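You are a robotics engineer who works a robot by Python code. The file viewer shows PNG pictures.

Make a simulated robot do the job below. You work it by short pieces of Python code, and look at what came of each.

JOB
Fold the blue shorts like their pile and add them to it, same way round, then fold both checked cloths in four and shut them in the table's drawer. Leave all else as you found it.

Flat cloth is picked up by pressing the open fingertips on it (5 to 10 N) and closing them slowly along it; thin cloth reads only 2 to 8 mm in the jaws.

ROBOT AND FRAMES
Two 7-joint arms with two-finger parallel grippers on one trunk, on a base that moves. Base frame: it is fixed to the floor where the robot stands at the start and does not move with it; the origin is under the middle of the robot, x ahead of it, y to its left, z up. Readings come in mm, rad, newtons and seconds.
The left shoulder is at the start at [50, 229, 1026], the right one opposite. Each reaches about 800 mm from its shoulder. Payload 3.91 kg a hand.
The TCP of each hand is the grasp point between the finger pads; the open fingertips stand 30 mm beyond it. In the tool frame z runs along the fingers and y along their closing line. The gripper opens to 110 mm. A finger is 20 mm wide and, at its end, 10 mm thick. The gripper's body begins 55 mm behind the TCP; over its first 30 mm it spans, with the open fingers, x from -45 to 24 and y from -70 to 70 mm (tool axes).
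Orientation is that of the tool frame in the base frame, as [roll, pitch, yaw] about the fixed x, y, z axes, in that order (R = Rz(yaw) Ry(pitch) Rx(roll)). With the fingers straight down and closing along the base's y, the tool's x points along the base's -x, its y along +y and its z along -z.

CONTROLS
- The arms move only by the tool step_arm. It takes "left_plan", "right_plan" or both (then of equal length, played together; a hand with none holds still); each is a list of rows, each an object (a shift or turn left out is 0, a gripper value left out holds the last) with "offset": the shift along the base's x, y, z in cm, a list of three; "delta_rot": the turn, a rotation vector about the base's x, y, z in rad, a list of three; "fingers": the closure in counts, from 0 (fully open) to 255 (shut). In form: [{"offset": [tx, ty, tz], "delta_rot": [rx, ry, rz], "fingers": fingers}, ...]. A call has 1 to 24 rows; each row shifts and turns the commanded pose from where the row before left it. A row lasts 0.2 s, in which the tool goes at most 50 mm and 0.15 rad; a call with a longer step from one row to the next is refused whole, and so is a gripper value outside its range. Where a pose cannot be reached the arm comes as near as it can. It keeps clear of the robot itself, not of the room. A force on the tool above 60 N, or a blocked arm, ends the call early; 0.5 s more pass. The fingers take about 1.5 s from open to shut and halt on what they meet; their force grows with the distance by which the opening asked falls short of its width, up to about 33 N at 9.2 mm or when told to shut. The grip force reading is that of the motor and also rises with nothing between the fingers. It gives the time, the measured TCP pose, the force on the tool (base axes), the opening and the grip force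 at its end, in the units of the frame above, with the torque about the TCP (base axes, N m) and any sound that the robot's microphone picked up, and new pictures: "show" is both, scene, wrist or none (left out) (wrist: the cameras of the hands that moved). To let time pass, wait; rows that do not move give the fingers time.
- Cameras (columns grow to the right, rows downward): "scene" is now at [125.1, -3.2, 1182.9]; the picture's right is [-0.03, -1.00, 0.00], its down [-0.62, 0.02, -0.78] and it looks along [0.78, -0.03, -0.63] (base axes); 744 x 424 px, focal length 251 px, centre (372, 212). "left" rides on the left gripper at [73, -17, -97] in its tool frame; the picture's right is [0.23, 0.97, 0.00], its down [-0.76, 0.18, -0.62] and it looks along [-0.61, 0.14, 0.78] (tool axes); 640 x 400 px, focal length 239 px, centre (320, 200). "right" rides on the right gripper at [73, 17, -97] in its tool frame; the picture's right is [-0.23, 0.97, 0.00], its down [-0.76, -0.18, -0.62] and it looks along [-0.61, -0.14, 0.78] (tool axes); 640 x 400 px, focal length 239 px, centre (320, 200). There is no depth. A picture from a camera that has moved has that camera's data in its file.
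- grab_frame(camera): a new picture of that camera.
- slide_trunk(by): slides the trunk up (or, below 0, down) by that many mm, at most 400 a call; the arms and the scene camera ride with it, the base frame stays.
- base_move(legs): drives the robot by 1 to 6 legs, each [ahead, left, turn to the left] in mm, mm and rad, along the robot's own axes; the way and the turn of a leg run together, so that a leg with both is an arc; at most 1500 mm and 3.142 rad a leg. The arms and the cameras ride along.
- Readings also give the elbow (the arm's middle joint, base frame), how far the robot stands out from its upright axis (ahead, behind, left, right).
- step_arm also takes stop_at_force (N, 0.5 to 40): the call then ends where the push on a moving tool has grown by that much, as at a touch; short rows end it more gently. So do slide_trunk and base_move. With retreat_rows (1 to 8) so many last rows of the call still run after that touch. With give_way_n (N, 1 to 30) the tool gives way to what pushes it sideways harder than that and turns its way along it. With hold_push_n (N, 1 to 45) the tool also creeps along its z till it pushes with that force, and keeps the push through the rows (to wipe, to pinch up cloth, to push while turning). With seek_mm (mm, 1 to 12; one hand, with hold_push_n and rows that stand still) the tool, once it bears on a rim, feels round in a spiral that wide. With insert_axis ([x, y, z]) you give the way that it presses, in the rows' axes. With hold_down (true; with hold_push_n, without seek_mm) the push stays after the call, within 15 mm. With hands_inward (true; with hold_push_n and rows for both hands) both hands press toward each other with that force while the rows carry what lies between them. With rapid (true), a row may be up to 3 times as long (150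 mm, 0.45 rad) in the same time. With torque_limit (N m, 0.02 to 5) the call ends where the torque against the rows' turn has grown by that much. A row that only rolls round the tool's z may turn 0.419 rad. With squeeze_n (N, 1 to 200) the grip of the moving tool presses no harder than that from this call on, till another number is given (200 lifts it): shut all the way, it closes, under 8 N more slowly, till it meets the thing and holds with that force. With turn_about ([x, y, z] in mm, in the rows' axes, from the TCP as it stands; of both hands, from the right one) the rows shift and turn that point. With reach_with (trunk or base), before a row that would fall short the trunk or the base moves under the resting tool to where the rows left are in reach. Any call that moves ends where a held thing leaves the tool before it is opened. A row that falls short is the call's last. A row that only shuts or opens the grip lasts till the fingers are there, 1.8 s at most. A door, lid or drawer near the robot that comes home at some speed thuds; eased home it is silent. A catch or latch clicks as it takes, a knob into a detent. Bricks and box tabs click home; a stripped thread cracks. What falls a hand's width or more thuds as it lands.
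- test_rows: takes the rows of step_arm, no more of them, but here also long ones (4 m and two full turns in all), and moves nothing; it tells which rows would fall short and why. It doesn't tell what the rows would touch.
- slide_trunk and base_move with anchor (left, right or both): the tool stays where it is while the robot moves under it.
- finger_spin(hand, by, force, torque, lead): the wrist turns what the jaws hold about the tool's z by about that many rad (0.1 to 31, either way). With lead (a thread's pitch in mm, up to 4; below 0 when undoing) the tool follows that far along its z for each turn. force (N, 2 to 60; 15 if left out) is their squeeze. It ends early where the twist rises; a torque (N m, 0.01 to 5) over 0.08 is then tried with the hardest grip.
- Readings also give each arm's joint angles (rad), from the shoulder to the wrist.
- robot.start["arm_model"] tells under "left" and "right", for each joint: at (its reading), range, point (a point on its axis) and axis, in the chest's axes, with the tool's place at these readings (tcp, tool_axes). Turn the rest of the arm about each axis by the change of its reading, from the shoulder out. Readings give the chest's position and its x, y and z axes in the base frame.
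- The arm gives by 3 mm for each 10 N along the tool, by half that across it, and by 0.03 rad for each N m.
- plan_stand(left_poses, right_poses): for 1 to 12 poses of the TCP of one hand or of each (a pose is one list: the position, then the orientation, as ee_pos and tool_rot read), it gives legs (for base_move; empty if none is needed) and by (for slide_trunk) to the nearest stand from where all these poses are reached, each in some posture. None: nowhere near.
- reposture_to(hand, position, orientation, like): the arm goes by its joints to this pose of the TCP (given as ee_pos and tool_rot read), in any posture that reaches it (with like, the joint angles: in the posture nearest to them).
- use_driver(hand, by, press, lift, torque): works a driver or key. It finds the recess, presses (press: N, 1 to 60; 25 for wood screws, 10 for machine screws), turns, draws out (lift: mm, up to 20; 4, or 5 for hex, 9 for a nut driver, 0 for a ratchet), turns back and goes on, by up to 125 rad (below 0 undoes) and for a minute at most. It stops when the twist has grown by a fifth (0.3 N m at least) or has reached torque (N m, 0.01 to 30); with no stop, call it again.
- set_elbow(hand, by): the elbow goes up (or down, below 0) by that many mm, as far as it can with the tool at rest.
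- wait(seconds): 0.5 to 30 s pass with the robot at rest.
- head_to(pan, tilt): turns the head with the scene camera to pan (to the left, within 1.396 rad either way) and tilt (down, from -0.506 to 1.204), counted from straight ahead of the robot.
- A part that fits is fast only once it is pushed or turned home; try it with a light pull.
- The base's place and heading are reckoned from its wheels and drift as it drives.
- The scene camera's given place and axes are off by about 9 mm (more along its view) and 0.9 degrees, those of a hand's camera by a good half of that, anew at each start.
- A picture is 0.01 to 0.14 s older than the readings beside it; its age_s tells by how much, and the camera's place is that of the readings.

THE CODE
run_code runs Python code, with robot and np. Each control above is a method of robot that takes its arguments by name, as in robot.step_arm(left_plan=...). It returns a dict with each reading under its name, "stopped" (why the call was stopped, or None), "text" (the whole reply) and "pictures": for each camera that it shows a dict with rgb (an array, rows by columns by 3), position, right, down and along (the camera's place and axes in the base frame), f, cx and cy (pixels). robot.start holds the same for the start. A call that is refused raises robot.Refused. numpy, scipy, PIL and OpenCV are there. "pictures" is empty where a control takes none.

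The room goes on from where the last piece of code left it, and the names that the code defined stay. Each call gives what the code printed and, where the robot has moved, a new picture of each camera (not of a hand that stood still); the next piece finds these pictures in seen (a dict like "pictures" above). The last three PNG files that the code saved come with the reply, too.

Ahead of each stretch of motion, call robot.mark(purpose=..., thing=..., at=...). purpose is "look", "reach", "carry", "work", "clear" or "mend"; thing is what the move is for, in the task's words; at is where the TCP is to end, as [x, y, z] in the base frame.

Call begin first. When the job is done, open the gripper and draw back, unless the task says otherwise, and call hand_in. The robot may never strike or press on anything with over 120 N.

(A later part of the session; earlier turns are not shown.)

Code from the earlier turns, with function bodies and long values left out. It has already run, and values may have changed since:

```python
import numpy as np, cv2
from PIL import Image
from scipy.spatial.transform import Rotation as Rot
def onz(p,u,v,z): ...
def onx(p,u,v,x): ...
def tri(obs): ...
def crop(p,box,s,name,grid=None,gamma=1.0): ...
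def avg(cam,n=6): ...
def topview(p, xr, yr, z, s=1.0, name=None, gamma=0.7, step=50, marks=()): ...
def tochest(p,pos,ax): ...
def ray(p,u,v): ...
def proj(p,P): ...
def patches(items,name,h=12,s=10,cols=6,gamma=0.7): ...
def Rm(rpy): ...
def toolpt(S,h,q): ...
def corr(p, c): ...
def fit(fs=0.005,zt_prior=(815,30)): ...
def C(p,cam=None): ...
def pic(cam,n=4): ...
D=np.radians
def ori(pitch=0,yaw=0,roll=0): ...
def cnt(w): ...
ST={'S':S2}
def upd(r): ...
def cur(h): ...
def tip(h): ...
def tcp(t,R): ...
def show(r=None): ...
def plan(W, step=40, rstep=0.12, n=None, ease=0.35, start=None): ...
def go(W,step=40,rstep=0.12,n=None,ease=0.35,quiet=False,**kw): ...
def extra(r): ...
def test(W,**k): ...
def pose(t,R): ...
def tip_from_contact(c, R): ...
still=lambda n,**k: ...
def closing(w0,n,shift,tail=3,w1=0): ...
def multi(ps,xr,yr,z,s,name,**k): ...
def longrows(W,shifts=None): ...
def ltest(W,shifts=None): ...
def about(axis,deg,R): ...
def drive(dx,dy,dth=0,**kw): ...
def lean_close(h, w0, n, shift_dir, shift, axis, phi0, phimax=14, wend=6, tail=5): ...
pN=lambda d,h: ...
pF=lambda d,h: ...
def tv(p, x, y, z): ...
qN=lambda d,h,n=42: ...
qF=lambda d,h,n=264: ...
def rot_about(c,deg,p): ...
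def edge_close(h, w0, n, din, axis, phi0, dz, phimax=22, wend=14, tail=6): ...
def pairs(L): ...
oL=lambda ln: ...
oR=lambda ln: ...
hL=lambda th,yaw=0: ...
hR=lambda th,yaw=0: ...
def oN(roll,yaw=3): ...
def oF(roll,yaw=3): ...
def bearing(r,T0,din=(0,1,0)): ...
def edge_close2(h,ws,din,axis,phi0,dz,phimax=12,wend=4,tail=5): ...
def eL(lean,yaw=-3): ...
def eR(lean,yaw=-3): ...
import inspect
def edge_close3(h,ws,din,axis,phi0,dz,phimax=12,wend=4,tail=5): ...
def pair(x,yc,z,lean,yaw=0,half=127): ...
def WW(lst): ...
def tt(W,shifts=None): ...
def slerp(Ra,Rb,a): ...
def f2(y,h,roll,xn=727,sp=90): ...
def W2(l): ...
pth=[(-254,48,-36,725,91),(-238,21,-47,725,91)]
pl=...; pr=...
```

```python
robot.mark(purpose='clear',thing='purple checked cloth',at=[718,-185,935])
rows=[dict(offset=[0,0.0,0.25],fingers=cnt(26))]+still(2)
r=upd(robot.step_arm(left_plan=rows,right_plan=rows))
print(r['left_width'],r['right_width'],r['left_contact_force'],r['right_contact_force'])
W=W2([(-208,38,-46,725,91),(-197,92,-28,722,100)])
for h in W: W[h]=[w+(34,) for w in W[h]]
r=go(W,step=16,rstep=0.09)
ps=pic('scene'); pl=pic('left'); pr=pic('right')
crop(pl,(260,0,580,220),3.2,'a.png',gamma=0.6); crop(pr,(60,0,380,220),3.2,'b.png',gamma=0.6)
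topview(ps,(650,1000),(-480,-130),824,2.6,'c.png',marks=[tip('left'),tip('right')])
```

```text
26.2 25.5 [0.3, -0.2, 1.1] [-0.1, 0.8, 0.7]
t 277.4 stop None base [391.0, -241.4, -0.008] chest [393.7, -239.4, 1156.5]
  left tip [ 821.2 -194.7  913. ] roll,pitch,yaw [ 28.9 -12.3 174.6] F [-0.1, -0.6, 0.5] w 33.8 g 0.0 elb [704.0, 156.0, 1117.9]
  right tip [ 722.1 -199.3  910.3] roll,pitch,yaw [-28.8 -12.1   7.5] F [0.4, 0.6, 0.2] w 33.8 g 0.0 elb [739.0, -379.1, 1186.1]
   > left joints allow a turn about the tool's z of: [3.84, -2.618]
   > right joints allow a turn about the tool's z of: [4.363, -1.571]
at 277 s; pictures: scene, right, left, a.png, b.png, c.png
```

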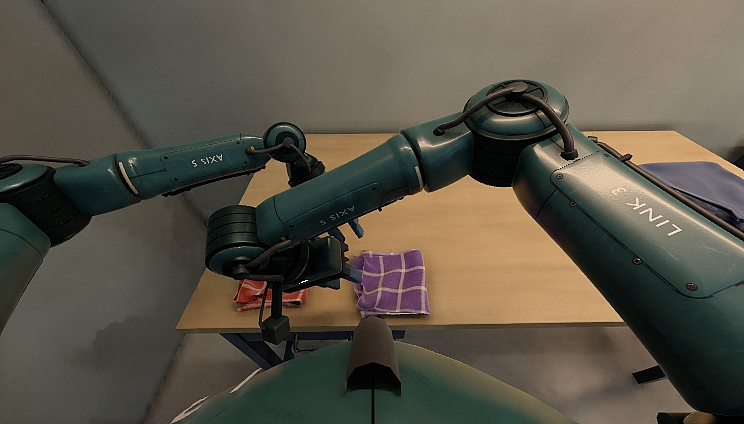

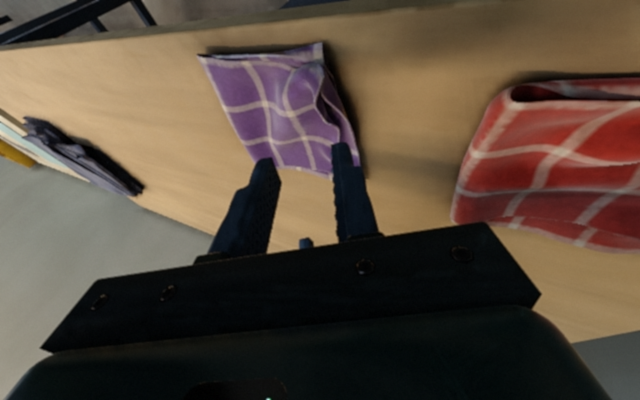

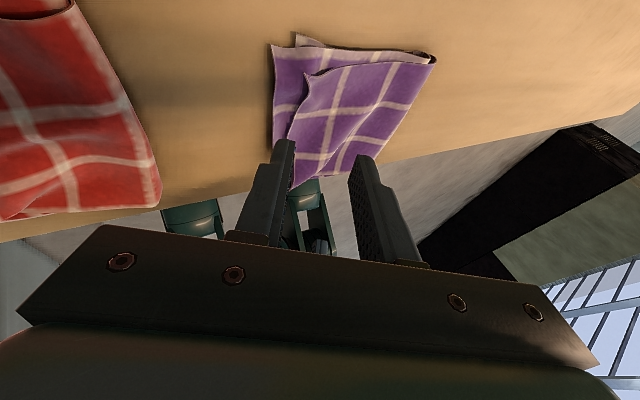

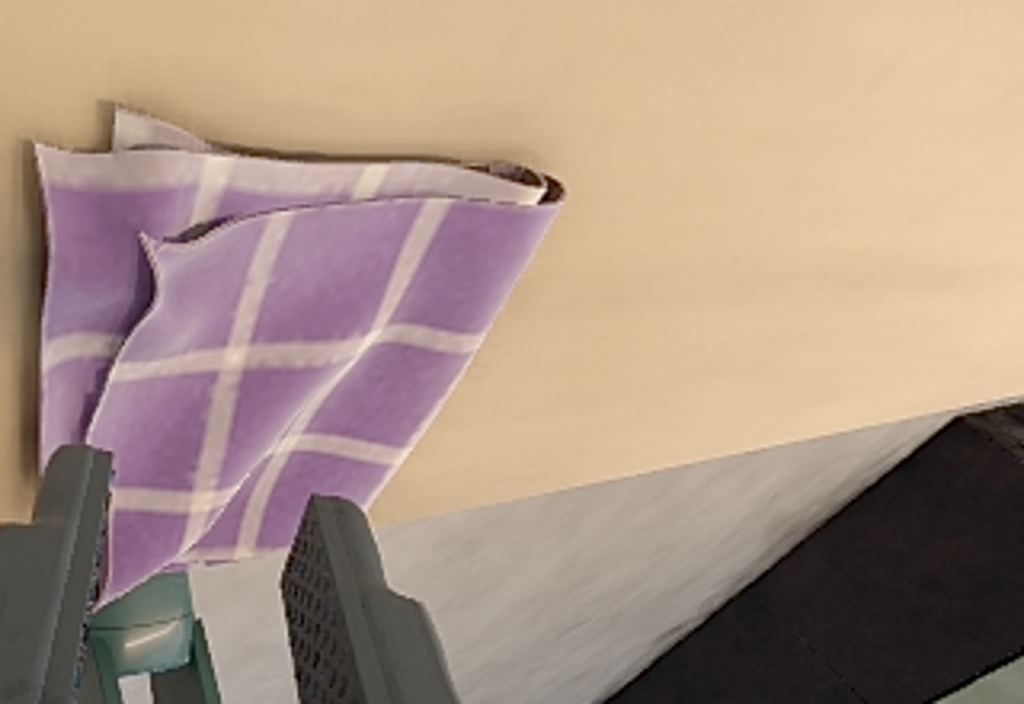

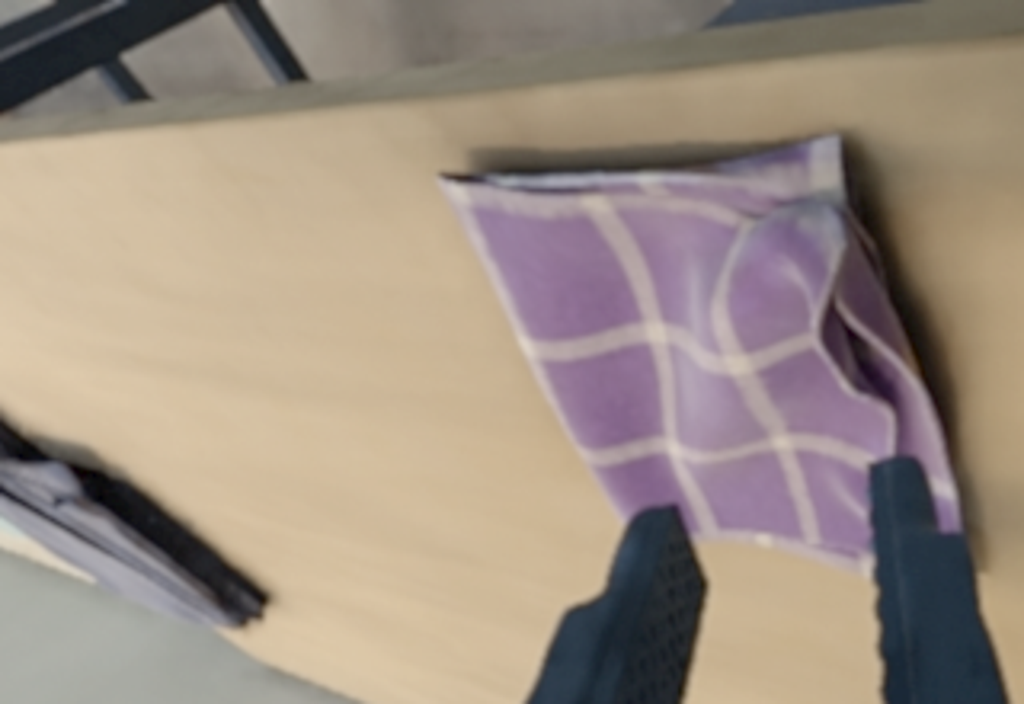

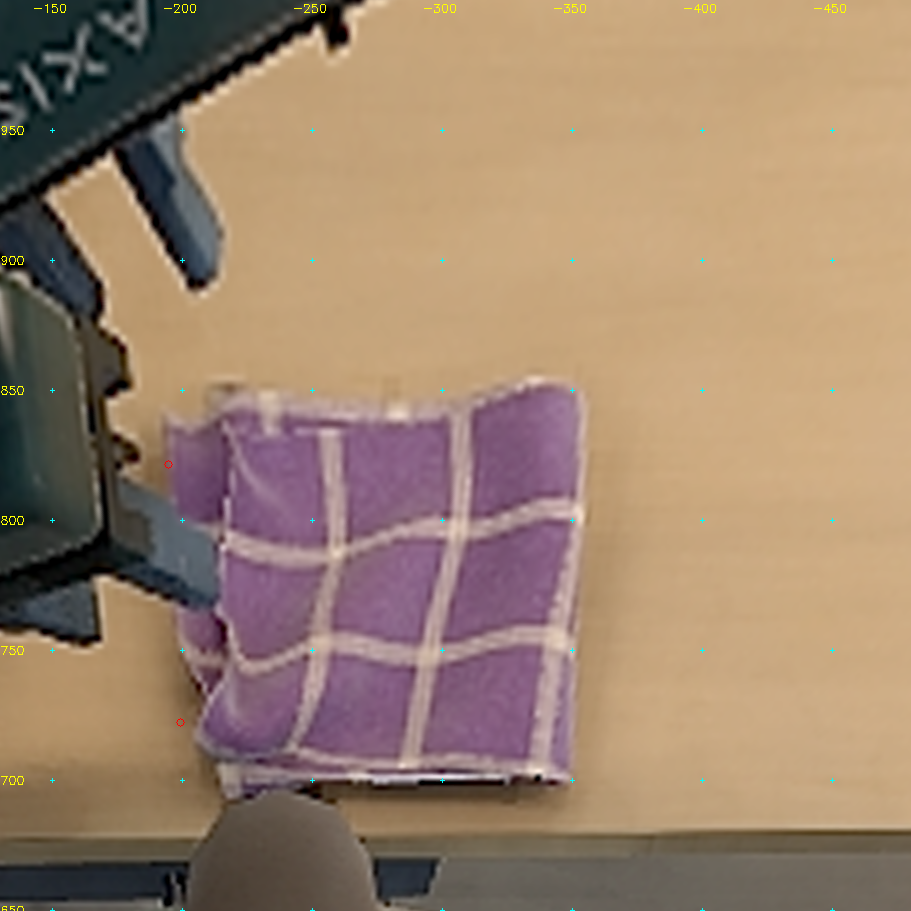

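```python
def hO(a,b,sgn=1):
    e=np.array([np.cos(D(a)),0,-np.sin(D(a))]); z=np.cos(D(b))*e+np.sin(D(b))*np.array([0,-1,0]); x=sgn*(np.sin(D(b))*e+np.cos(D(b))*np.array([0,1,0]))
    return np.stack([x,np.cross(z,x),z],1)
BAR=np.array([660,-131,731.])
def hpose(a,b,dx=0,back=0,sgn=1):
    R=hO(a,b,sgn); return (BAR+[dx,0,0]+R[:,2]*(18-back),R)
b0=np.array(ST['S']['robot x, y, heading'][:2])
for bx,by in[(170,-240),(170,-300),(130,-240),(200,-330)]:
  for a,b in[(20,30),(20,45),(20,60),(35,45),(35,60)]:
    l=[(np.array([600,-20,880]),slerp(cur('left')[1],hO(a,b),0.6)),hpose(a,b,0,60),hpose(a,b),hpose(a,b,-100),hpose(a,b,-180),hpose(a,b,-220),hpose(a,b,-260)]
    s=np.array([bx,by])-b0
    Wt={'left':l,'right':[(np.array([700,-400,950]),oN(0))]*7}
    print(bx,by,a,b,tt(Wt,[tuple(s)]*7)[:200])
```

```text
170 -240 20 30 left hand would fall short: row 6, 7 (row 6: the arm would meet the robot's body; short by 20.0 mm and 0.0 rad; no clear posture reaches the last pose from here; it does with the base -100.0 mm ahead 
170 -240 20 45 left hand would fall short: row 6, 7 (row 6: the arm would meet the robot's body; short by 9.0 mm and 0.0 rad; the last pose is in reach with the trunk moved by -100.0 mm; with reach_with the robot lo
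170 -240 20 60 left hand would fall short: row 7 (row 7: the arm would meet the robot's body; short by 30.0 mm and 0.0 rad; the last pose is in reach with the trunk moved by -100.0 mm; with reach_with the robot look
170 -240 35 45 left hand would fall short: row 7 (row 7: the arm would meet the robot's body; short by 35.0 mm and 0.0 rad; the last pose is in reach with the trunk moved by -50.0 mm; with reach_with the robot looks
170 -240 35 60 left hand would fall short: row 7 (row 7: the arm would meet the robot's body; short by 33.0 mm and 0.0 rad; the last pose is in reach with the trunk moved by -50.0 mm; with reach_with the robot looks
170 -300 20 30 left hand would fall short: row 6, 7 (row 6: the arm would meet the robot's body; short by 8.0 mm and 0.0 rad; the last pose is in reach with the trunk moved by -100.0 mm; with reach_with the robot lo
170 -300 20 45 every row is in reach
170 -300 20 60 every row is in reach
170 -300 35 45 every row is in reach
170 -300 35 60 every row is in reach
130 -240 20 30 left hand would fall short: row 7 (row 7: the arm would meet the robot's body; short by 20.0 mm and 0.0 rad; the last pose is in reach with the trunk moved by -50.0 mm; with reach_with the robot looks
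130 -240 20 45 left hand would fall short: row 7 (row 7: the arm would meet the robot's body; short by 9.0 mm and 0.0 rad; the last pose is in reach with the trunk moved by -50.0 mm; with reach_with the robot looks 
130 -240 20 60 every row is in reach
130 -240 35 45 every row is in reach
130 -240 35 60 every row is in reach
200 -330 20 30 every row is in reach
200 -330 20 45 every row is in reach
200 -330 20 60 every row is in reach
200 -330 35 45 every row is in reach
200 -330 35 60 every row is in reach
at 277 s; pictures: scene
```

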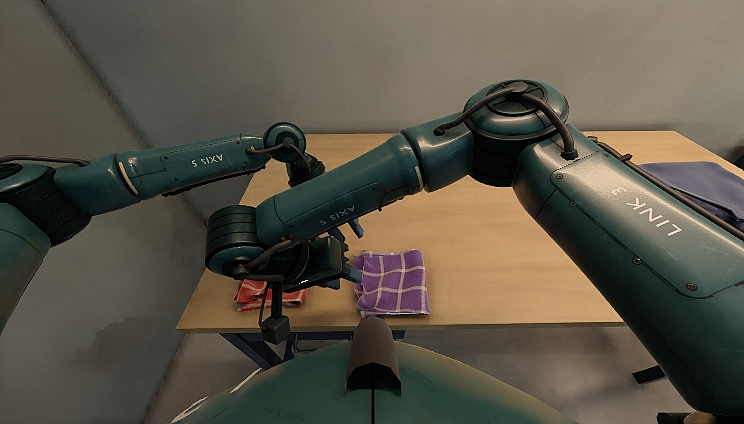

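```python
def oP(roll,pitch=-8,yaw=0): return about([np.cos(D(yaw)),np.sin(D(yaw)),0],roll,ori(pitch,yaw))
def oPF(roll,pitch=-8,yaw=0): return about([np.cos(D(yaw)),np.sin(D(yaw)),0],roll,hL(pitch,yaw))
def short(t): 
    return 'ok' if 'every row' in t else t[:150]
for bx,by,dz in[(150,-240,0),(150,-240,-60),(150,-200,-60),(170,-240,-80),(170,-200,-100)]:
    s=np.r_[np.array([bx,by])-b0,dz]; a,b=30,50
    l=[(np.array([600,-20,880]),slerp(cur('left')[1],hO(a,b),0.6)),hpose(a,b,0,60),hpose(a,b),hpose(a,b,-100),hpose(a,b,-180),hpose(a,b,-220),hpose(a,b,-250)]
    park=(np.array([700,-400,950]),oN(0))
    print(bx,by,dz,'pull',short(tt({'left':l,'right':[park]*7},[tuple(s)]*7)))
    for nm,o in(('F',oPF),('N',oP)):
        l=[((650,0,950),o(0)),((790,-85,880),o(8)),((790,-85,825),o(8)),((790,-60,825),o(20)),((780,-20,980),o(20)),((570,-10,900),o(20,0)),((570,-40,830),o(20,0)),((570,-160,705),o(25,0))]
        print('    red left',nm,short(tt({'left':l,'right':[park]*8},[tuple(s)]*8)))
    o=oP
    rr=[((775,-335,880),o(8)),((775,-335,825),o(8)),((775,-310,825),o(20)),((760,-270,980),o(20)),((570,-20,900),o(20,0)),((570,-40,850),o(20,0)),((570,-160,725),o(25,0))]
    print('    purple right',short(tt({'left':[((600,200,950),oPF(0))]*7,'right':rr},[tuple(s)]*7)))
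    rr=[((790,-85,880),o(8)),((790,-85,825),o(8)),((790,-60,825),o(20)),((780,-20,980),o(20))]
    print('    red right',short(tt({'left':[((600,200,950),oPF(0))]*4,'right':rr},[tuple(s)]*4)))
```

```text
150 -240 0 pull left hand would fall short: row 7 (row 7: the arm would meet the robot's body; short by 14.0 mm and 0.0 rad; the last pose is in reach with the trunk 
    red left F ok
    red left N ok
    purple right ok
    red right right hand would fall short: row 1, 2, 3, 4 (row 1: joint 2 at its end (1 is at the shoulder); short by 72.0 mm and 0.14 rad; no clear posture reaches
150 -240 -60 pull ok
    red left F ok
    red left N ok
    purple right ok
    red right right hand would fall short: row 1, 2, 3, 4 (row 1: joint 2 at its end (1 is at the shoulder); short by 69.0 mm and 0.14 rad; no clear posture reaches
150 -200 -60 pull ok
    red left F ok
    red left N ok
    purple right ok
    red right right hand would fall short: row 1, 2, 3, 4 (row 1: joint 2 at its end (1 is at the shoulder); short by 36.0 mm and 0.07 rad; no clear posture reaches
170 -240 -80 pull ok
    red left F ok
    red left N ok
    purple right ok
    red right right hand would fall short: row 1, 2, 3, 4 (row 1: joint 2 at its end (1 is at the shoulder); short by 49.0 mm and 0.105 rad; no clear posture reache
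170 -200 -100 pull ok
    red left F ok
    red left N ok
    purple right ok
    red right right hand would fall short: row 1, 2, 3, 4 (row 1: joint 2 at its end (1 is at the shoulder); short by 15.0 mm and 0.035 rad; no clear posture reache
at 277 s; pictures: scene
```

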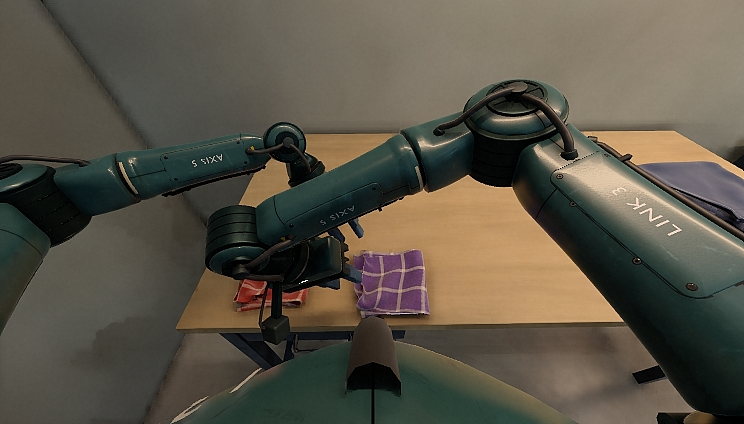

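```python
crop(pl,(0,0,200,230),4,'a.png',gamma=0.6); crop(pr,(440,50,640,270),4,'b.png',gamma=0.6)
robot.mark(purpose='reach',thing="table's drawer",at=[572,-190,938])
r=drive(-250,-10,0.008)
ps=pic('scene'); pl=pic('left'); pr=pic('right')
crop(ps,(180,150,520,400),3,'c.png',gamma=0.6,grid=20)
```

```text
t 279.5 stop None base [148.9, -252.3, 0.002] chest [143.6, -251.4, 1156.4]
  left tip [ 571.1 -203.   913.2] roll,pitch,yaw [ 28.9 -12.3 174.8] F [0.6, -0.4, 0.9] w 33.8 g 0.1 elb [450.9, 146.0, 1118.0]
  right tip [ 471.9 -208.5  910.5] roll,pitch,yaw [-28.7 -12.1   7.8] F [0.0, 1.0, 0.2] w 33.8 g 0.2 elb [490.0, -387.9, 1186.2]
at 279 s; pictures: scene, right, left, a.png, b.png, c.png
```

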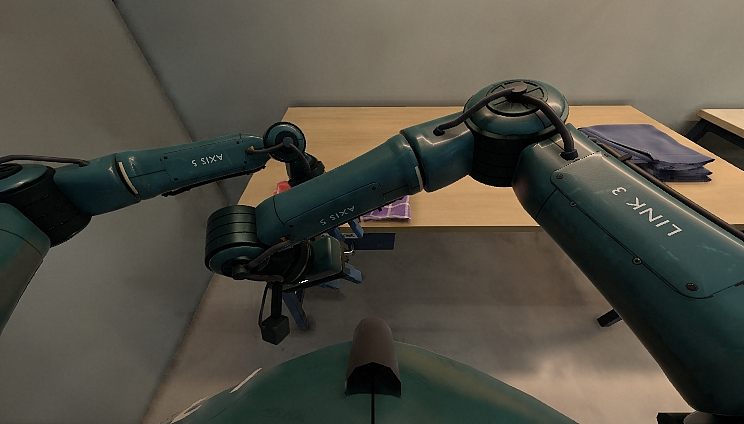

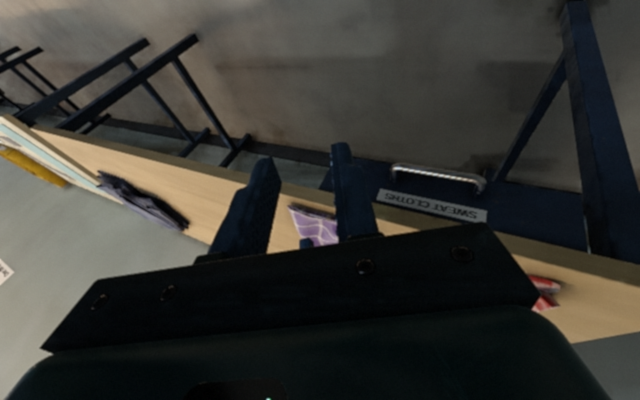

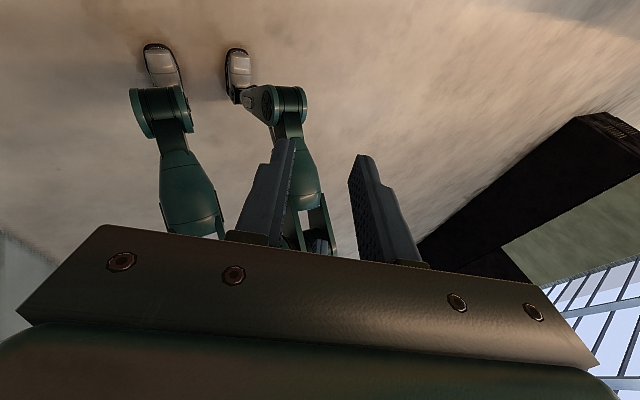

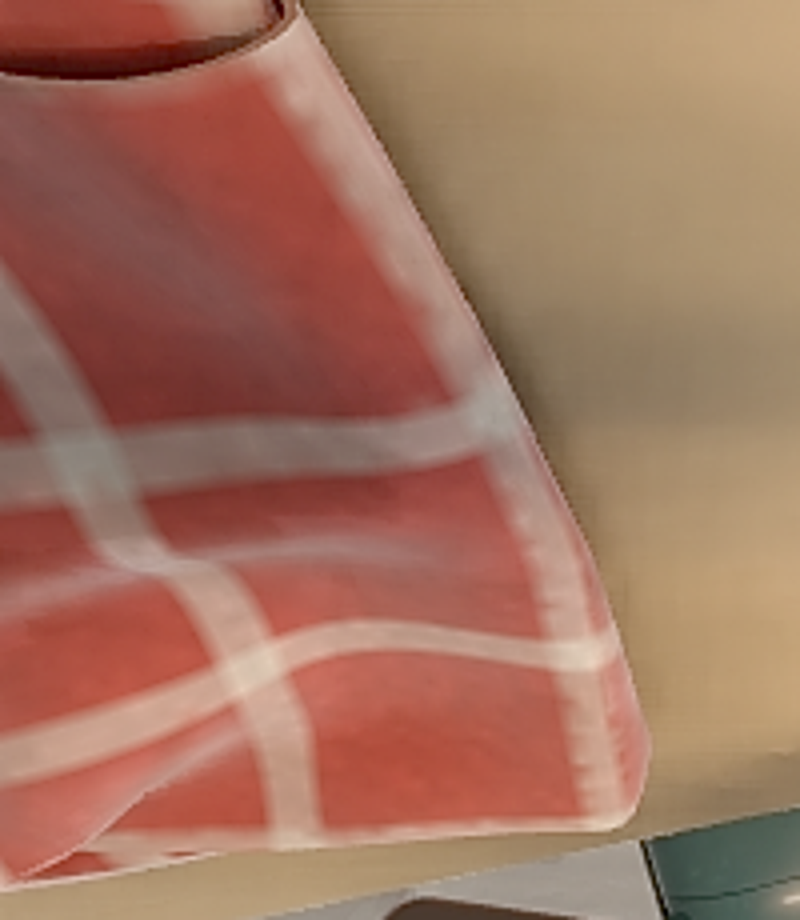

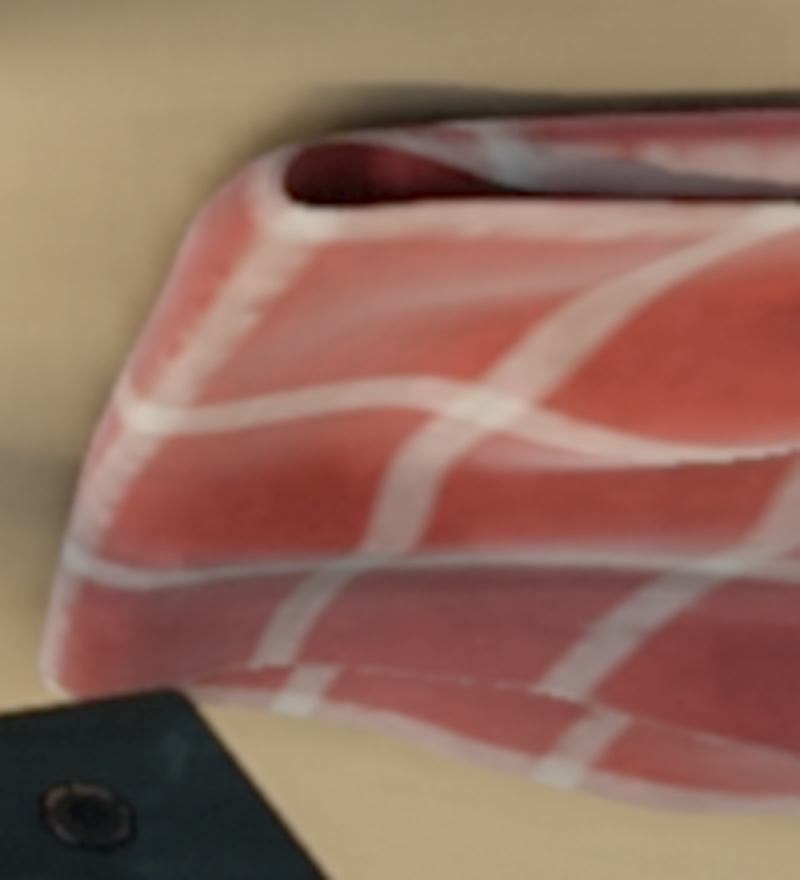

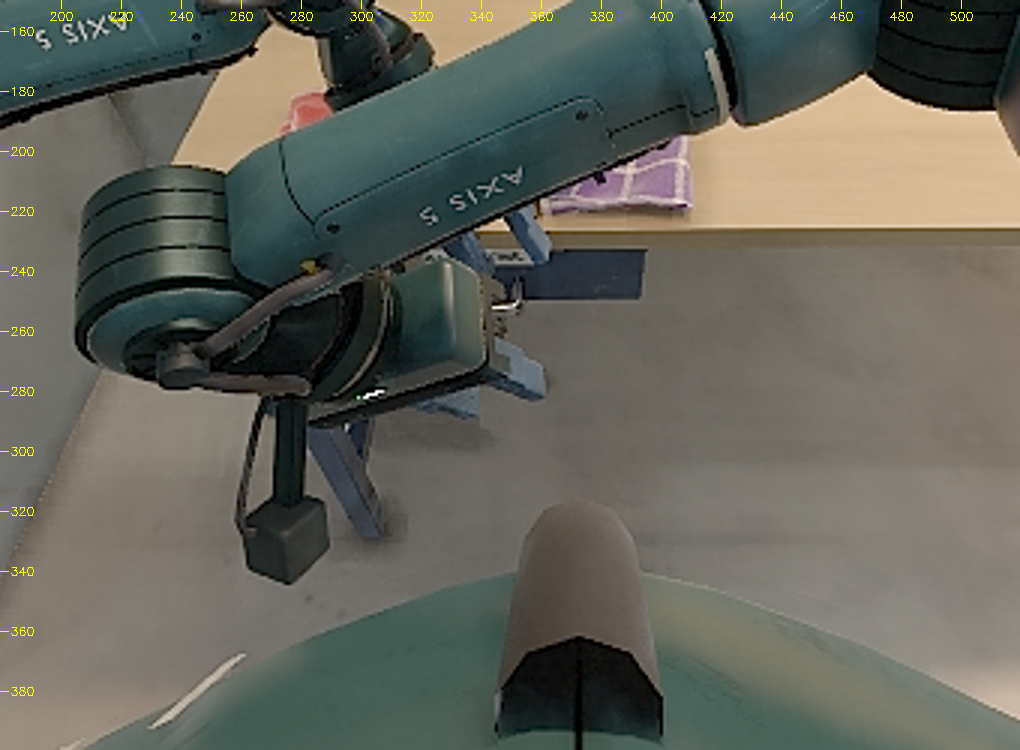

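```python
crop(pr,(370,140,510,240),7,'a.png',gamma=0.55,grid=10); crop(ps,(330,220,410,270),11,'b.png',gamma=0.6,grid=10)
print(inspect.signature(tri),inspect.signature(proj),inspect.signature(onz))
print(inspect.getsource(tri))
print(pr['position'],ps['position'])
for n,q in dict(r=pr,s=ps).items():
    print(n,[proj(q,p_) for p_ in([660,-72,731],[660,-190,731],[697,-72,731],[697,-190,731])])
```

```text
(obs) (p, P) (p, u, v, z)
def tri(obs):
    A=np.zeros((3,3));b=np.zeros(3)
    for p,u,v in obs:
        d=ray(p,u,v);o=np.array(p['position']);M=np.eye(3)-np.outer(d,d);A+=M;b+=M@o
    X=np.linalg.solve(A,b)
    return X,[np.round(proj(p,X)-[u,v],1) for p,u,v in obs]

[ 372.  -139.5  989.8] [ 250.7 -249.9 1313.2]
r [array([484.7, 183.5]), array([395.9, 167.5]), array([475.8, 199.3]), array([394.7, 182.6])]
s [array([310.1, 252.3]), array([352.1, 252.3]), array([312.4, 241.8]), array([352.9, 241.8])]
at 279 s; pictures: a.png, b.png
```

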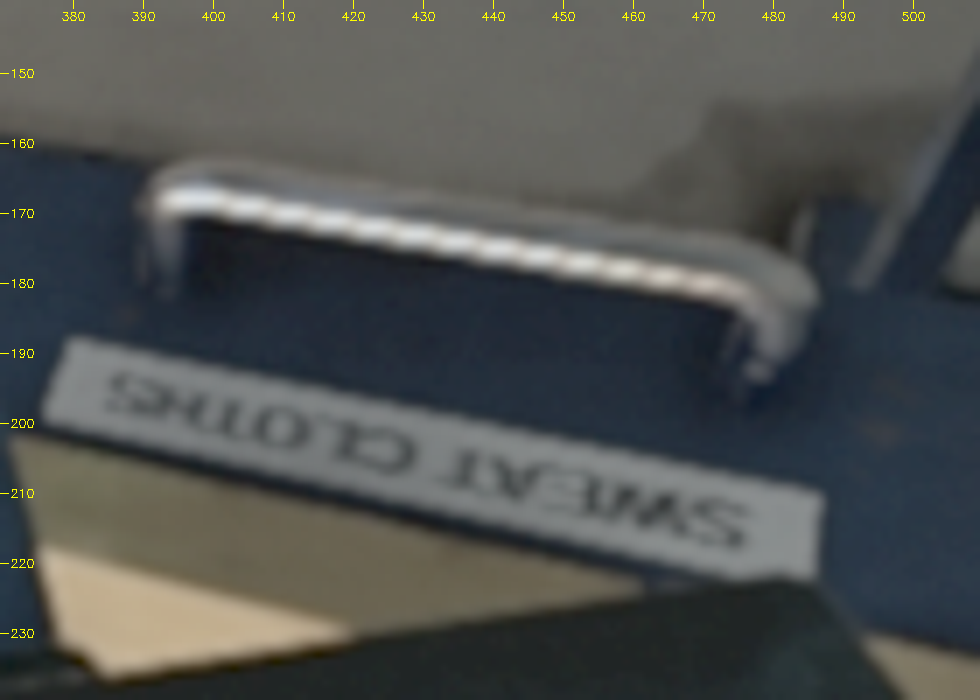

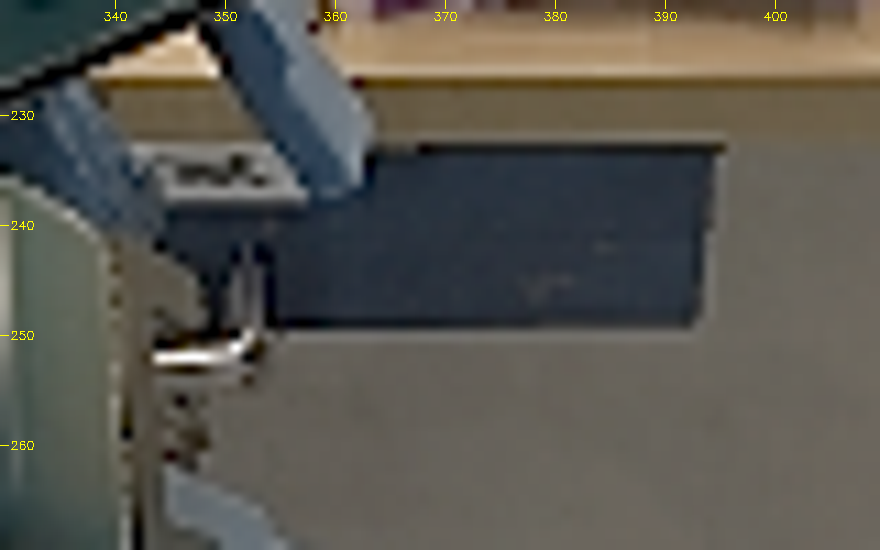

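```python
BAR=np.array([660,-131,730.])
park=(np.array([775,-335,900]),oP(8))
for a,b in[(18,45),(18,52),(15,60),(20,60),(10,60),(10,65)]:
    R=hO(a,b); t=hpose(a,b)[0]; p=t-30*R[:,2]
    corner=max((p+R@np.array([x,y,-55]))[0] for x in(-45,24) for y in(-70,70)); cam=p+R@np.array([95,-17,-97]); fing=max((t+R@np.array([x,y,0]))[0] for x in(-10,10) for y in(-28,28))
    l=[(np.array([590,-110,840]),slerp(cur('left')[1],R,0.6)),hpose(a,b,0,60),hpose(a,b),hpose(a,b,-100),hpose(a,b,-200),hpose(a,b,-220),hpose(a,b,-240),hpose(a,b,-260)]
    print(a,b,'corner %.0f cam %.0f finger %.0f'%(corner,cam[0],fing),short(tt({'left':l,'right':[park]*8})))
print(onx(ps,392.5,249.3,697),onx(ps,394.5,233,697))
```

```text
18 45 corner 653 cam 645 finger 687 left hand would fall short: row 8 (row 8: the arm would meet the robot's body; short by 19.0 mm and 0.0 rad; the last pose is in reach with the trunk 
18 52 corner 660 cam 662 finger 687 left hand would fall short: row 8 (row 8: the arm would meet the robot's body; short by 10.0 mm and 0.0 rad; the last pose is in reach with the trunk 
15 60 corner 666 cam 682 finger 684 ok
20 60 corner 672 cam 680 finger 686 ok
10 60 corner 660 cam 684 finger 682 ok
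10 65 corner 666 cam 696 finger 681 ok
[ 697.  -307.1  694.5] [ 697.  -308.5  771.3]
at 279 s; pictures: scene
```

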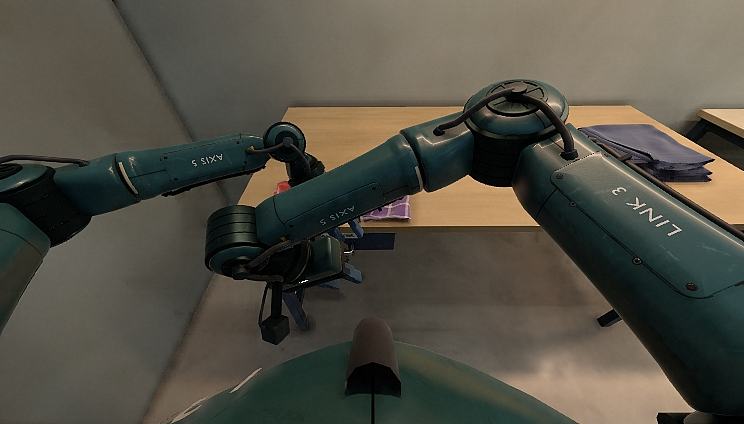

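```python
def handpts(h,t,R,w=40):
    p=t-30*R[:,2]; sy=-1 if h=='left' else 1
    P=[(x,y,z) for x in(-45,24) for y in(-70,70) for z in(-55,-85)]+[(x,y,z) for x in(55,100) for y in(sy*17-22,sy*17+22) for z in(-75,-120)]+[(x,y,30) for x in(-10,10) for y in(-w/2-10,w/2+10)]+[(x,y,z) for x in(-45,45) for y in(-45,45) for z in (-130,-200)]
    return p+np.array(P)@R.T
def boxdist(P,lo,hi): return np.linalg.norm(np.maximum(0,np.maximum(np.array(lo)-P,P-np.array(hi))),axis=1).min()
def rollout(h,rows):
    p,R=cur(h); out=[]
    for r_ in rows:
        p=p+10*np.array(r_['offset']); R=Rot.from_rotvec(r_.get('delta_rot',[0,0,0])).as_matrix()@R; out.append((p+30*R[:,2],R))
    return out
A,B=16,50; RH=hO(A,B); RL,RR=cur('left')[1],cur('right')[1]
W={'left':[((565,-185,895),slerp(RL,RH,0.15),34),((570,-115,805),slerp(RL,RH,0.65),40),hpose(A,B,0,62)+(42,)],
   'right':[((510,-310,925),slerp(RR,oP(8),0.4),34),((650,-365,930),slerp(RR,oP(8),0.85),45),((770,-338,890),oP(8),54)]}
pl_=plan(W,35,0.12); print(len(pl_['left_plan']))
print([round(boxdist(handpts('left',*q),(680,-1400,790),(1420,140,817))) for q in rollout('left',pl_['left_plan'])])
t=robot.test_rows(**{k:v[:24] for k,v in pl_.items()})['text']; print(t)
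if 'every row' in t:
    robot.mark(purpose='reach',thing="table's drawer",at=[614,-74,743])
    r=go(W,step=35,rstep=0.12)
    ps=pic('scene'); pl=pic('left'); pr=pic('right')
    crop(ps,(220,150,460,310),4,'a.png',gamma=0.6,grid=20); crop(pl,(160,0,560,260),2.6,'b.png',gamma=0.55,grid=20)
```

```text
15
[128, 128, 127, 124, 113, 96, 77, 62, 58, 59, 57, 55, 51, 47, 41]
every row is in reach
t 283.1 stop None base [148.4, -252.3, 0.002] chest [143.4, -251.4, 1156.0]
  left tip [632.9 -97.1 737.2] roll,pitch,yaw [  79.8  -12.3 -138.7] F [0.3, 0.5, 1.0] w 42.8 g 0.0 elb [245.8, 164.1, 914.1]
  right tip [ 769.8 -337.4  890. ] roll,pitch,yaw [ 8.  -7.8 -0.9] F [0.4, 0.8, 0.3] w 54.3 g 0.0 elb [498.0, -542.0, 1144.0]
   > left joints allow a turn about the tool's z of: [2.967, -4.189]
   > right joints allow a turn about the tool's z of: [5.411, -0.524]
at 283 s; pictures: scene, right, left, a.png, b.png
```

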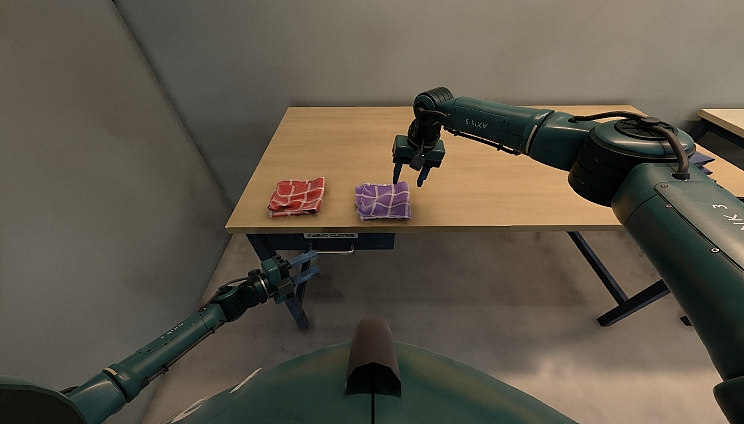

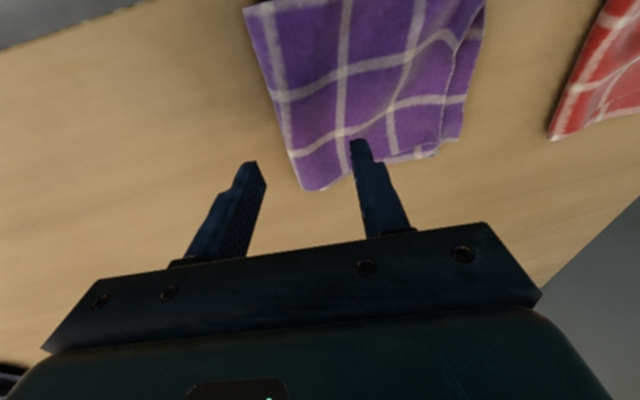

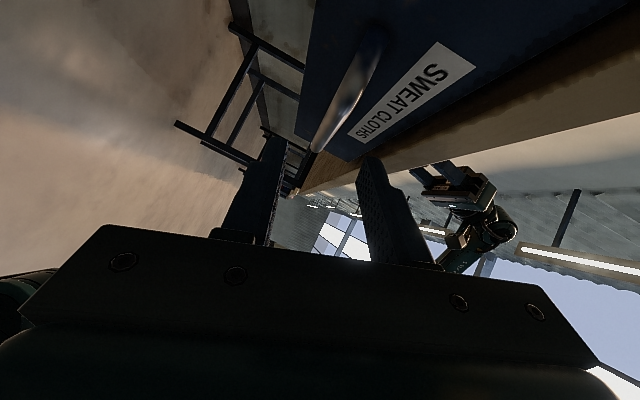

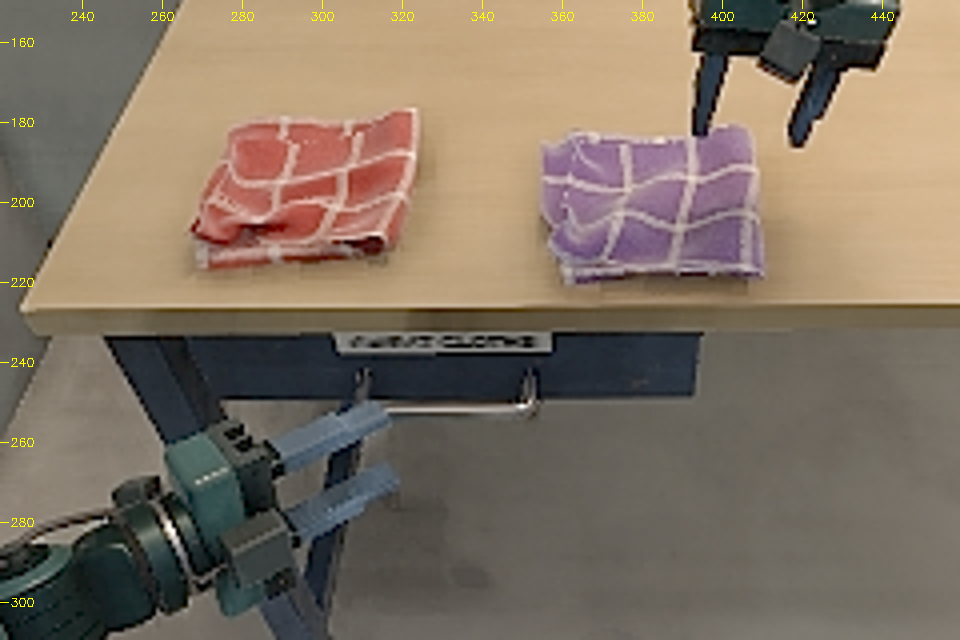

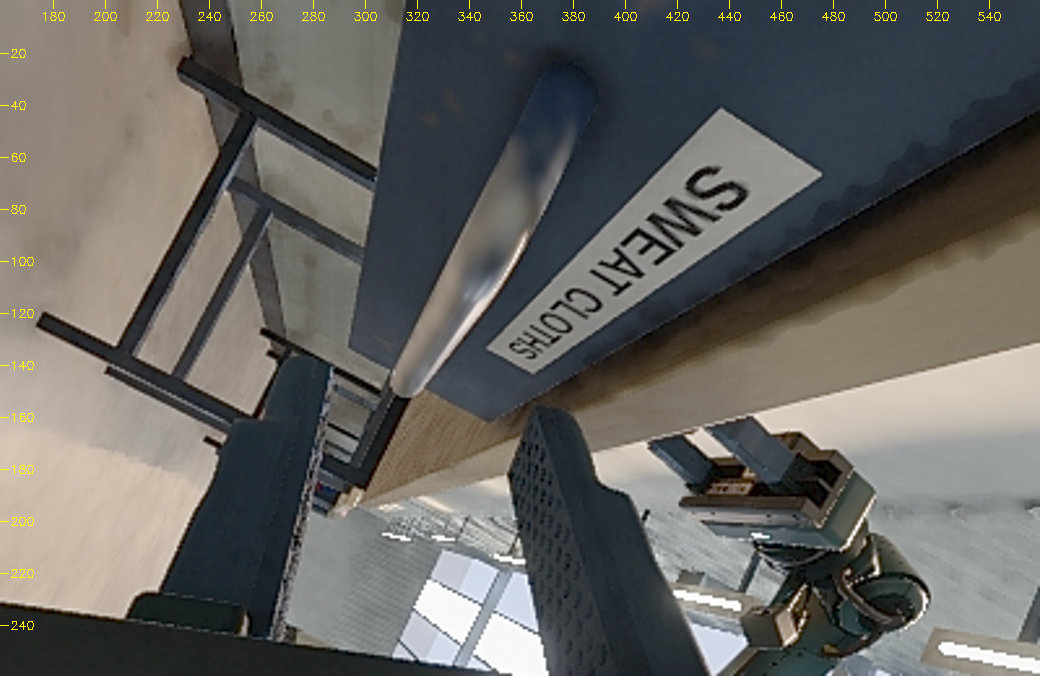

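```python
print(pl['position'])
print('right end',tri([(ps,351,251.8),(pl,317,147)]))
print('left foot',tri([(ps,311,242.5),(pl,380,28)]))
print('label TL',tri([(ps,304.2,237.7),(pl,437,41)]),'label R',tri([(ps,357,237.7),(pl,346,133)]))
print('front corner',tri([(ps,392.8,248.5),(pl,294,133)]))
print([proj(pl,[660,y,730]) for y in(-80,-131,-185)])
print('top of front',onx(pl,347,161,697))
```

```text
[604.1  36.3 729.2]
right end (array([ 662.3, -186.3,  733.3]), [array([-0.2, -0.8]), array([-2.3,  1.2])])
left foot (array([693.8, -68. , 732.8]), [array([-0.3, -0.5]), array([-3.6,  2. ])])
label TL (array([691.2, -54. , 756.6]), [array([-0.1, -0.1]), array([-1.1,  0.5])]) label R (array([ 694.4, -202.7,  754.6]), [array([-0.2, -0.5]), array([-1.4,  0.6])])
front corner (array([ 698.2, -307.5,  698.5]), [array([-0.1, -0.6]), array([-1. ,  0.6])])
[array([334.3, 101.7]), array([319.2, 131.5]), array([310.7, 148.4])]
top of front [ 697.  -299.8  785.2]
at 283 s; pictures: none, as the robot has not moved
```

```python
BAR=np.array([660,-131,732.])
robot.mark(purpose='reach',thing="table's drawer",at=[653,-122,734])
r=go({'left':[hpose(A,B)+(30,)]},step=18)
r=upd(robot.step_arm(left_plan=[dict(offset=[0,0,0],fingers=255)])); show()
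print(r['left_ft_torque'])
if r['left_width']>5:
    robot.mark(purpose='work',thing="table's drawer",at=[633,-122,734])
    r=upd(robot.step_arm(left_plan=[dict(offset=[-0.5,0,0])]*4,stop_at_force=25)); show(); extra(r)
```

```text
t 284.6 stop None base [148.4, -252.3, 0.002] chest [143.2, -251.4, 1156.0]
  left tip [ 670.5 -144.6  729.7] roll,pitch,yaw [  79.7  -12.  -139. ] F [0.5, 0.4, 1.0] w 31.7 g 0.0 elb [285.1, 128.1, 901.0]
  right tip [ 769.7 -337.6  890.2] roll,pitch,yaw [ 8.  -7.9 -0.9] F [0.4, 0.8, 0.4] w 54.3 g 0.1 elb [498.0, -542.8, 1144.1]
   > left joints allow a turn about the tool's z of: [2.967, -4.189]
t 285.8 stop None base [148.4, -252.3, 0.002] chest [143.1, -251.5, 1156.1]
  left tip [ 670.5 -144.9  729.5] roll,pitch,yaw [  79.3  -12.4 -138.9] F [-2.0, -1.3, 1.5] w 11.7 g 33.2 elb [286.8, 129.1, 902.1]
  right tip [ 769.6 -337.7  890.2] roll,pitch,yaw [ 8.  -7.9 -0.9] F [0.5, 0.7, 0.5] w 54.3 g 0.1 elb [498.0, -542.8, 1144.1]
[0.17, 0.07, 0.01]
t 287.0 stop None base [148.4, -252.3, 0.002] chest [143.4, -251.6, 1156.0]
  left tip [ 652.  -145.5  729.4] roll,pitch,yaw [  79.2  -12.3 -138.9] F [1.8, -2.4, 0.7] w 11.7 g 32.8 elb [271.0, 136.0, 900.9]
  right tip [ 769.7 -337.7  890.1] roll,pitch,yaw [ 8.  -7.8 -0.9] F [0.4, 0.6, 0.2] w 54.3 g 0.2 elb [498.0, -542.8, 1144.1]
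   > left joints allow a turn about the tool's z of: [2.967, -4.363]
at 287 s; pictures: scene, left
```

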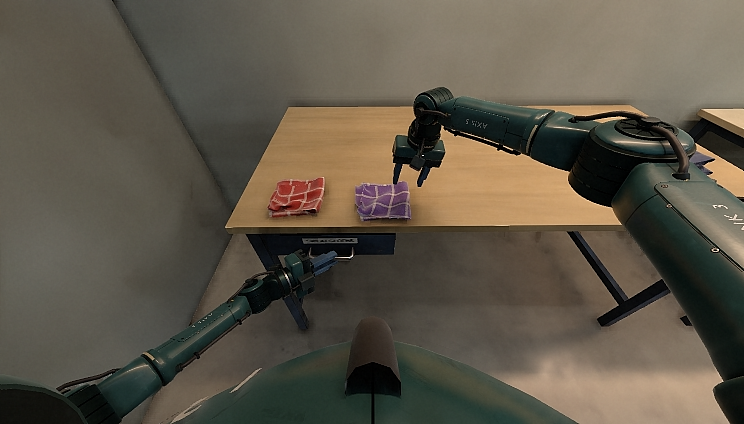

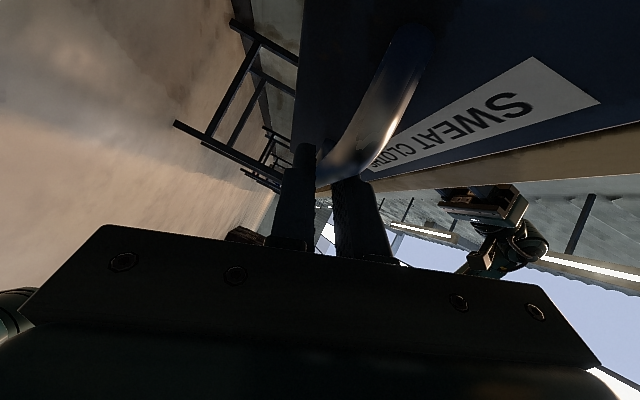

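```python
robot.mark(purpose='work',thing="table's drawer",at=[413,-123,734])
r=upd(robot.step_arm(left_plan=[dict(offset=[-d/10,0,0]) for d in(8,14,18,20,20,20,18,14,8)],give_way_n=6)); show(); extra(r)
if not r['stopped'] and abs(r['left_contact_force'][0])<12:
    r=upd(robot.step_arm(left_plan=[dict(offset=[-1.0,0,0])]*8,stop_at_force=12)); show(); extra(r)
ps=pic('scene'); pl=pic('left'); pr=pic('right')
crop(ps,(180,150,460,400),3.6,'a.png',gamma=0.55,grid=20)
```

```text
t 289.2 stop None base [148.4, -252.3, 0.002] chest [143.5, -251.8, 1156.1]
  left tip [ 512.1 -148.6  729.1] roll,pitch,yaw [  79.3  -12.2 -138.5] F [2.0, -6.6, 0.9] w 11.7 g 33.2 elb [150.1, 161.1, 908.9]
  right tip [ 769.9 -337.8  889.5] roll,pitch,yaw [ 8.  -7.8 -0.9] F [0.4, 0.9, 0.4] w 54.3 g 0.0 elb [498.0, -542.8, 1144.1]
   > left joints allow a turn about the tool's z of: [2.967, -4.712]
t 292.9 stop None base [148.4, -252.4, 0.002] chest [143.2, -252.3, 1156.3]
  left tip [ 432.3 -150.1  729.4] roll,pitch,yaw [  79.4  -12.2 -138.4] F [3.0, -11.6, 0.8] w 11.7 g 33.1 elb [81.0, 156.1, 928.2]
  right tip [ 769.9 -338.1  889.4] roll,pitch,yaw [ 8.  -7.8 -0.9] F [0.4, 0.7, 0.5] w 54.3 g 0.1 elb [498.0, -542.8, 1144.1]
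   > left joints allow a turn about the tool's z of: [1.571, -0.175]
at 293 s; pictures: scene, left, a.png
```

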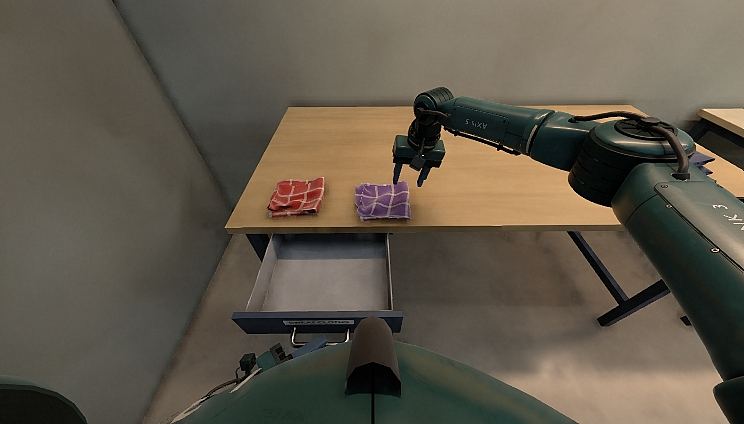

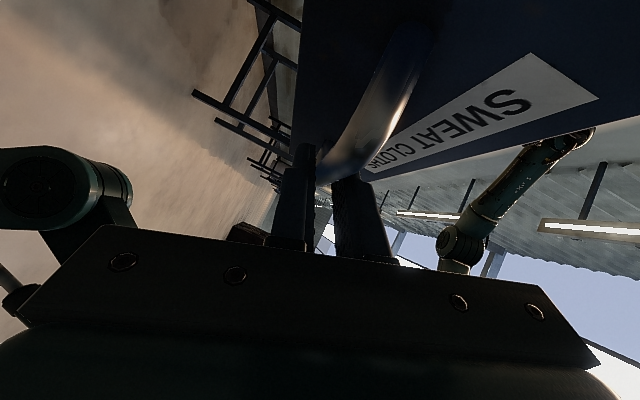

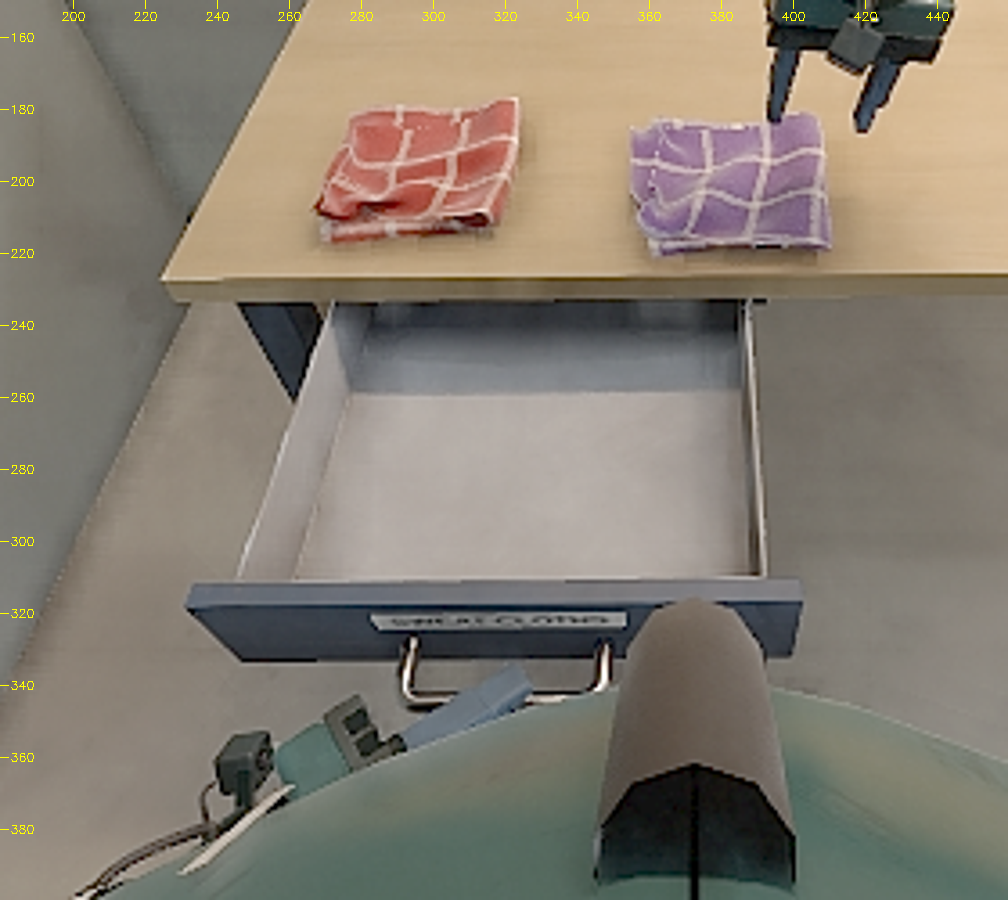

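```python
print('front top',onx(ps,232,317,457),onx(ps,402.5,316.5,457),'bottom',onx(ps,247,333,457),onx(ps,400,332,457))
for zt in (770,778):
    print(zt,'left top',onz(ps,246.5,309.5,zt),onz(ps,273,234,zt),'right top',onz(ps,391.5,309.5,zt),onz(ps,387.3,234,zt))
for zf in (695,703,710):
    print(zf,'left floor',onz(ps,262,309.5,zf),onz(ps,281,241,zf),'right',onz(ps,389,309.5,zf),onz(ps,385.5,241,zf))
topview(pr,(660,900),(-420,-160),824,4,'b.png',step=20,marks=[tip('right')])
topview(ps,(660,900),(-400,100),824,2.2,'c.png',step=50,marks=[tip('right')])
```

```text
front top [457.   44.9 786.8] [ 457.  -310.1  792.4] bottom [457.   48.  691.9] [ 457.  -311.7  702.5]
770 left top [480.   28.9 770. ] [693.4  30.5 770. ] right top [ 481.  -289.8  770. ] [ 693.6 -288.7  770. ]
778 left top [476.6  24.7 778. ] [686.8  26.3 778. ] right top [ 477.6 -289.2  778. ] [ 687.  -288.1  778. ]
695 left floor [511.8  28.6 695. ] [726.6  36.6 695. ] right [ 512.8 -288.9  695. ] [ 726.9 -287.3  695. ]
703 left floor [508.4  25.  703. ] [720.5  32.9 703. ] right [ 509.4 -288.4  703. ] [ 720.8 -286.8  703. ]
710 left floor [505.5  21.8 710. ] [715.1  29.6 710. ] right [ 506.4 -288.   710. ] [ 715.4 -286.4  710. ]
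at 293 s; pictures: b.png, c.png
```

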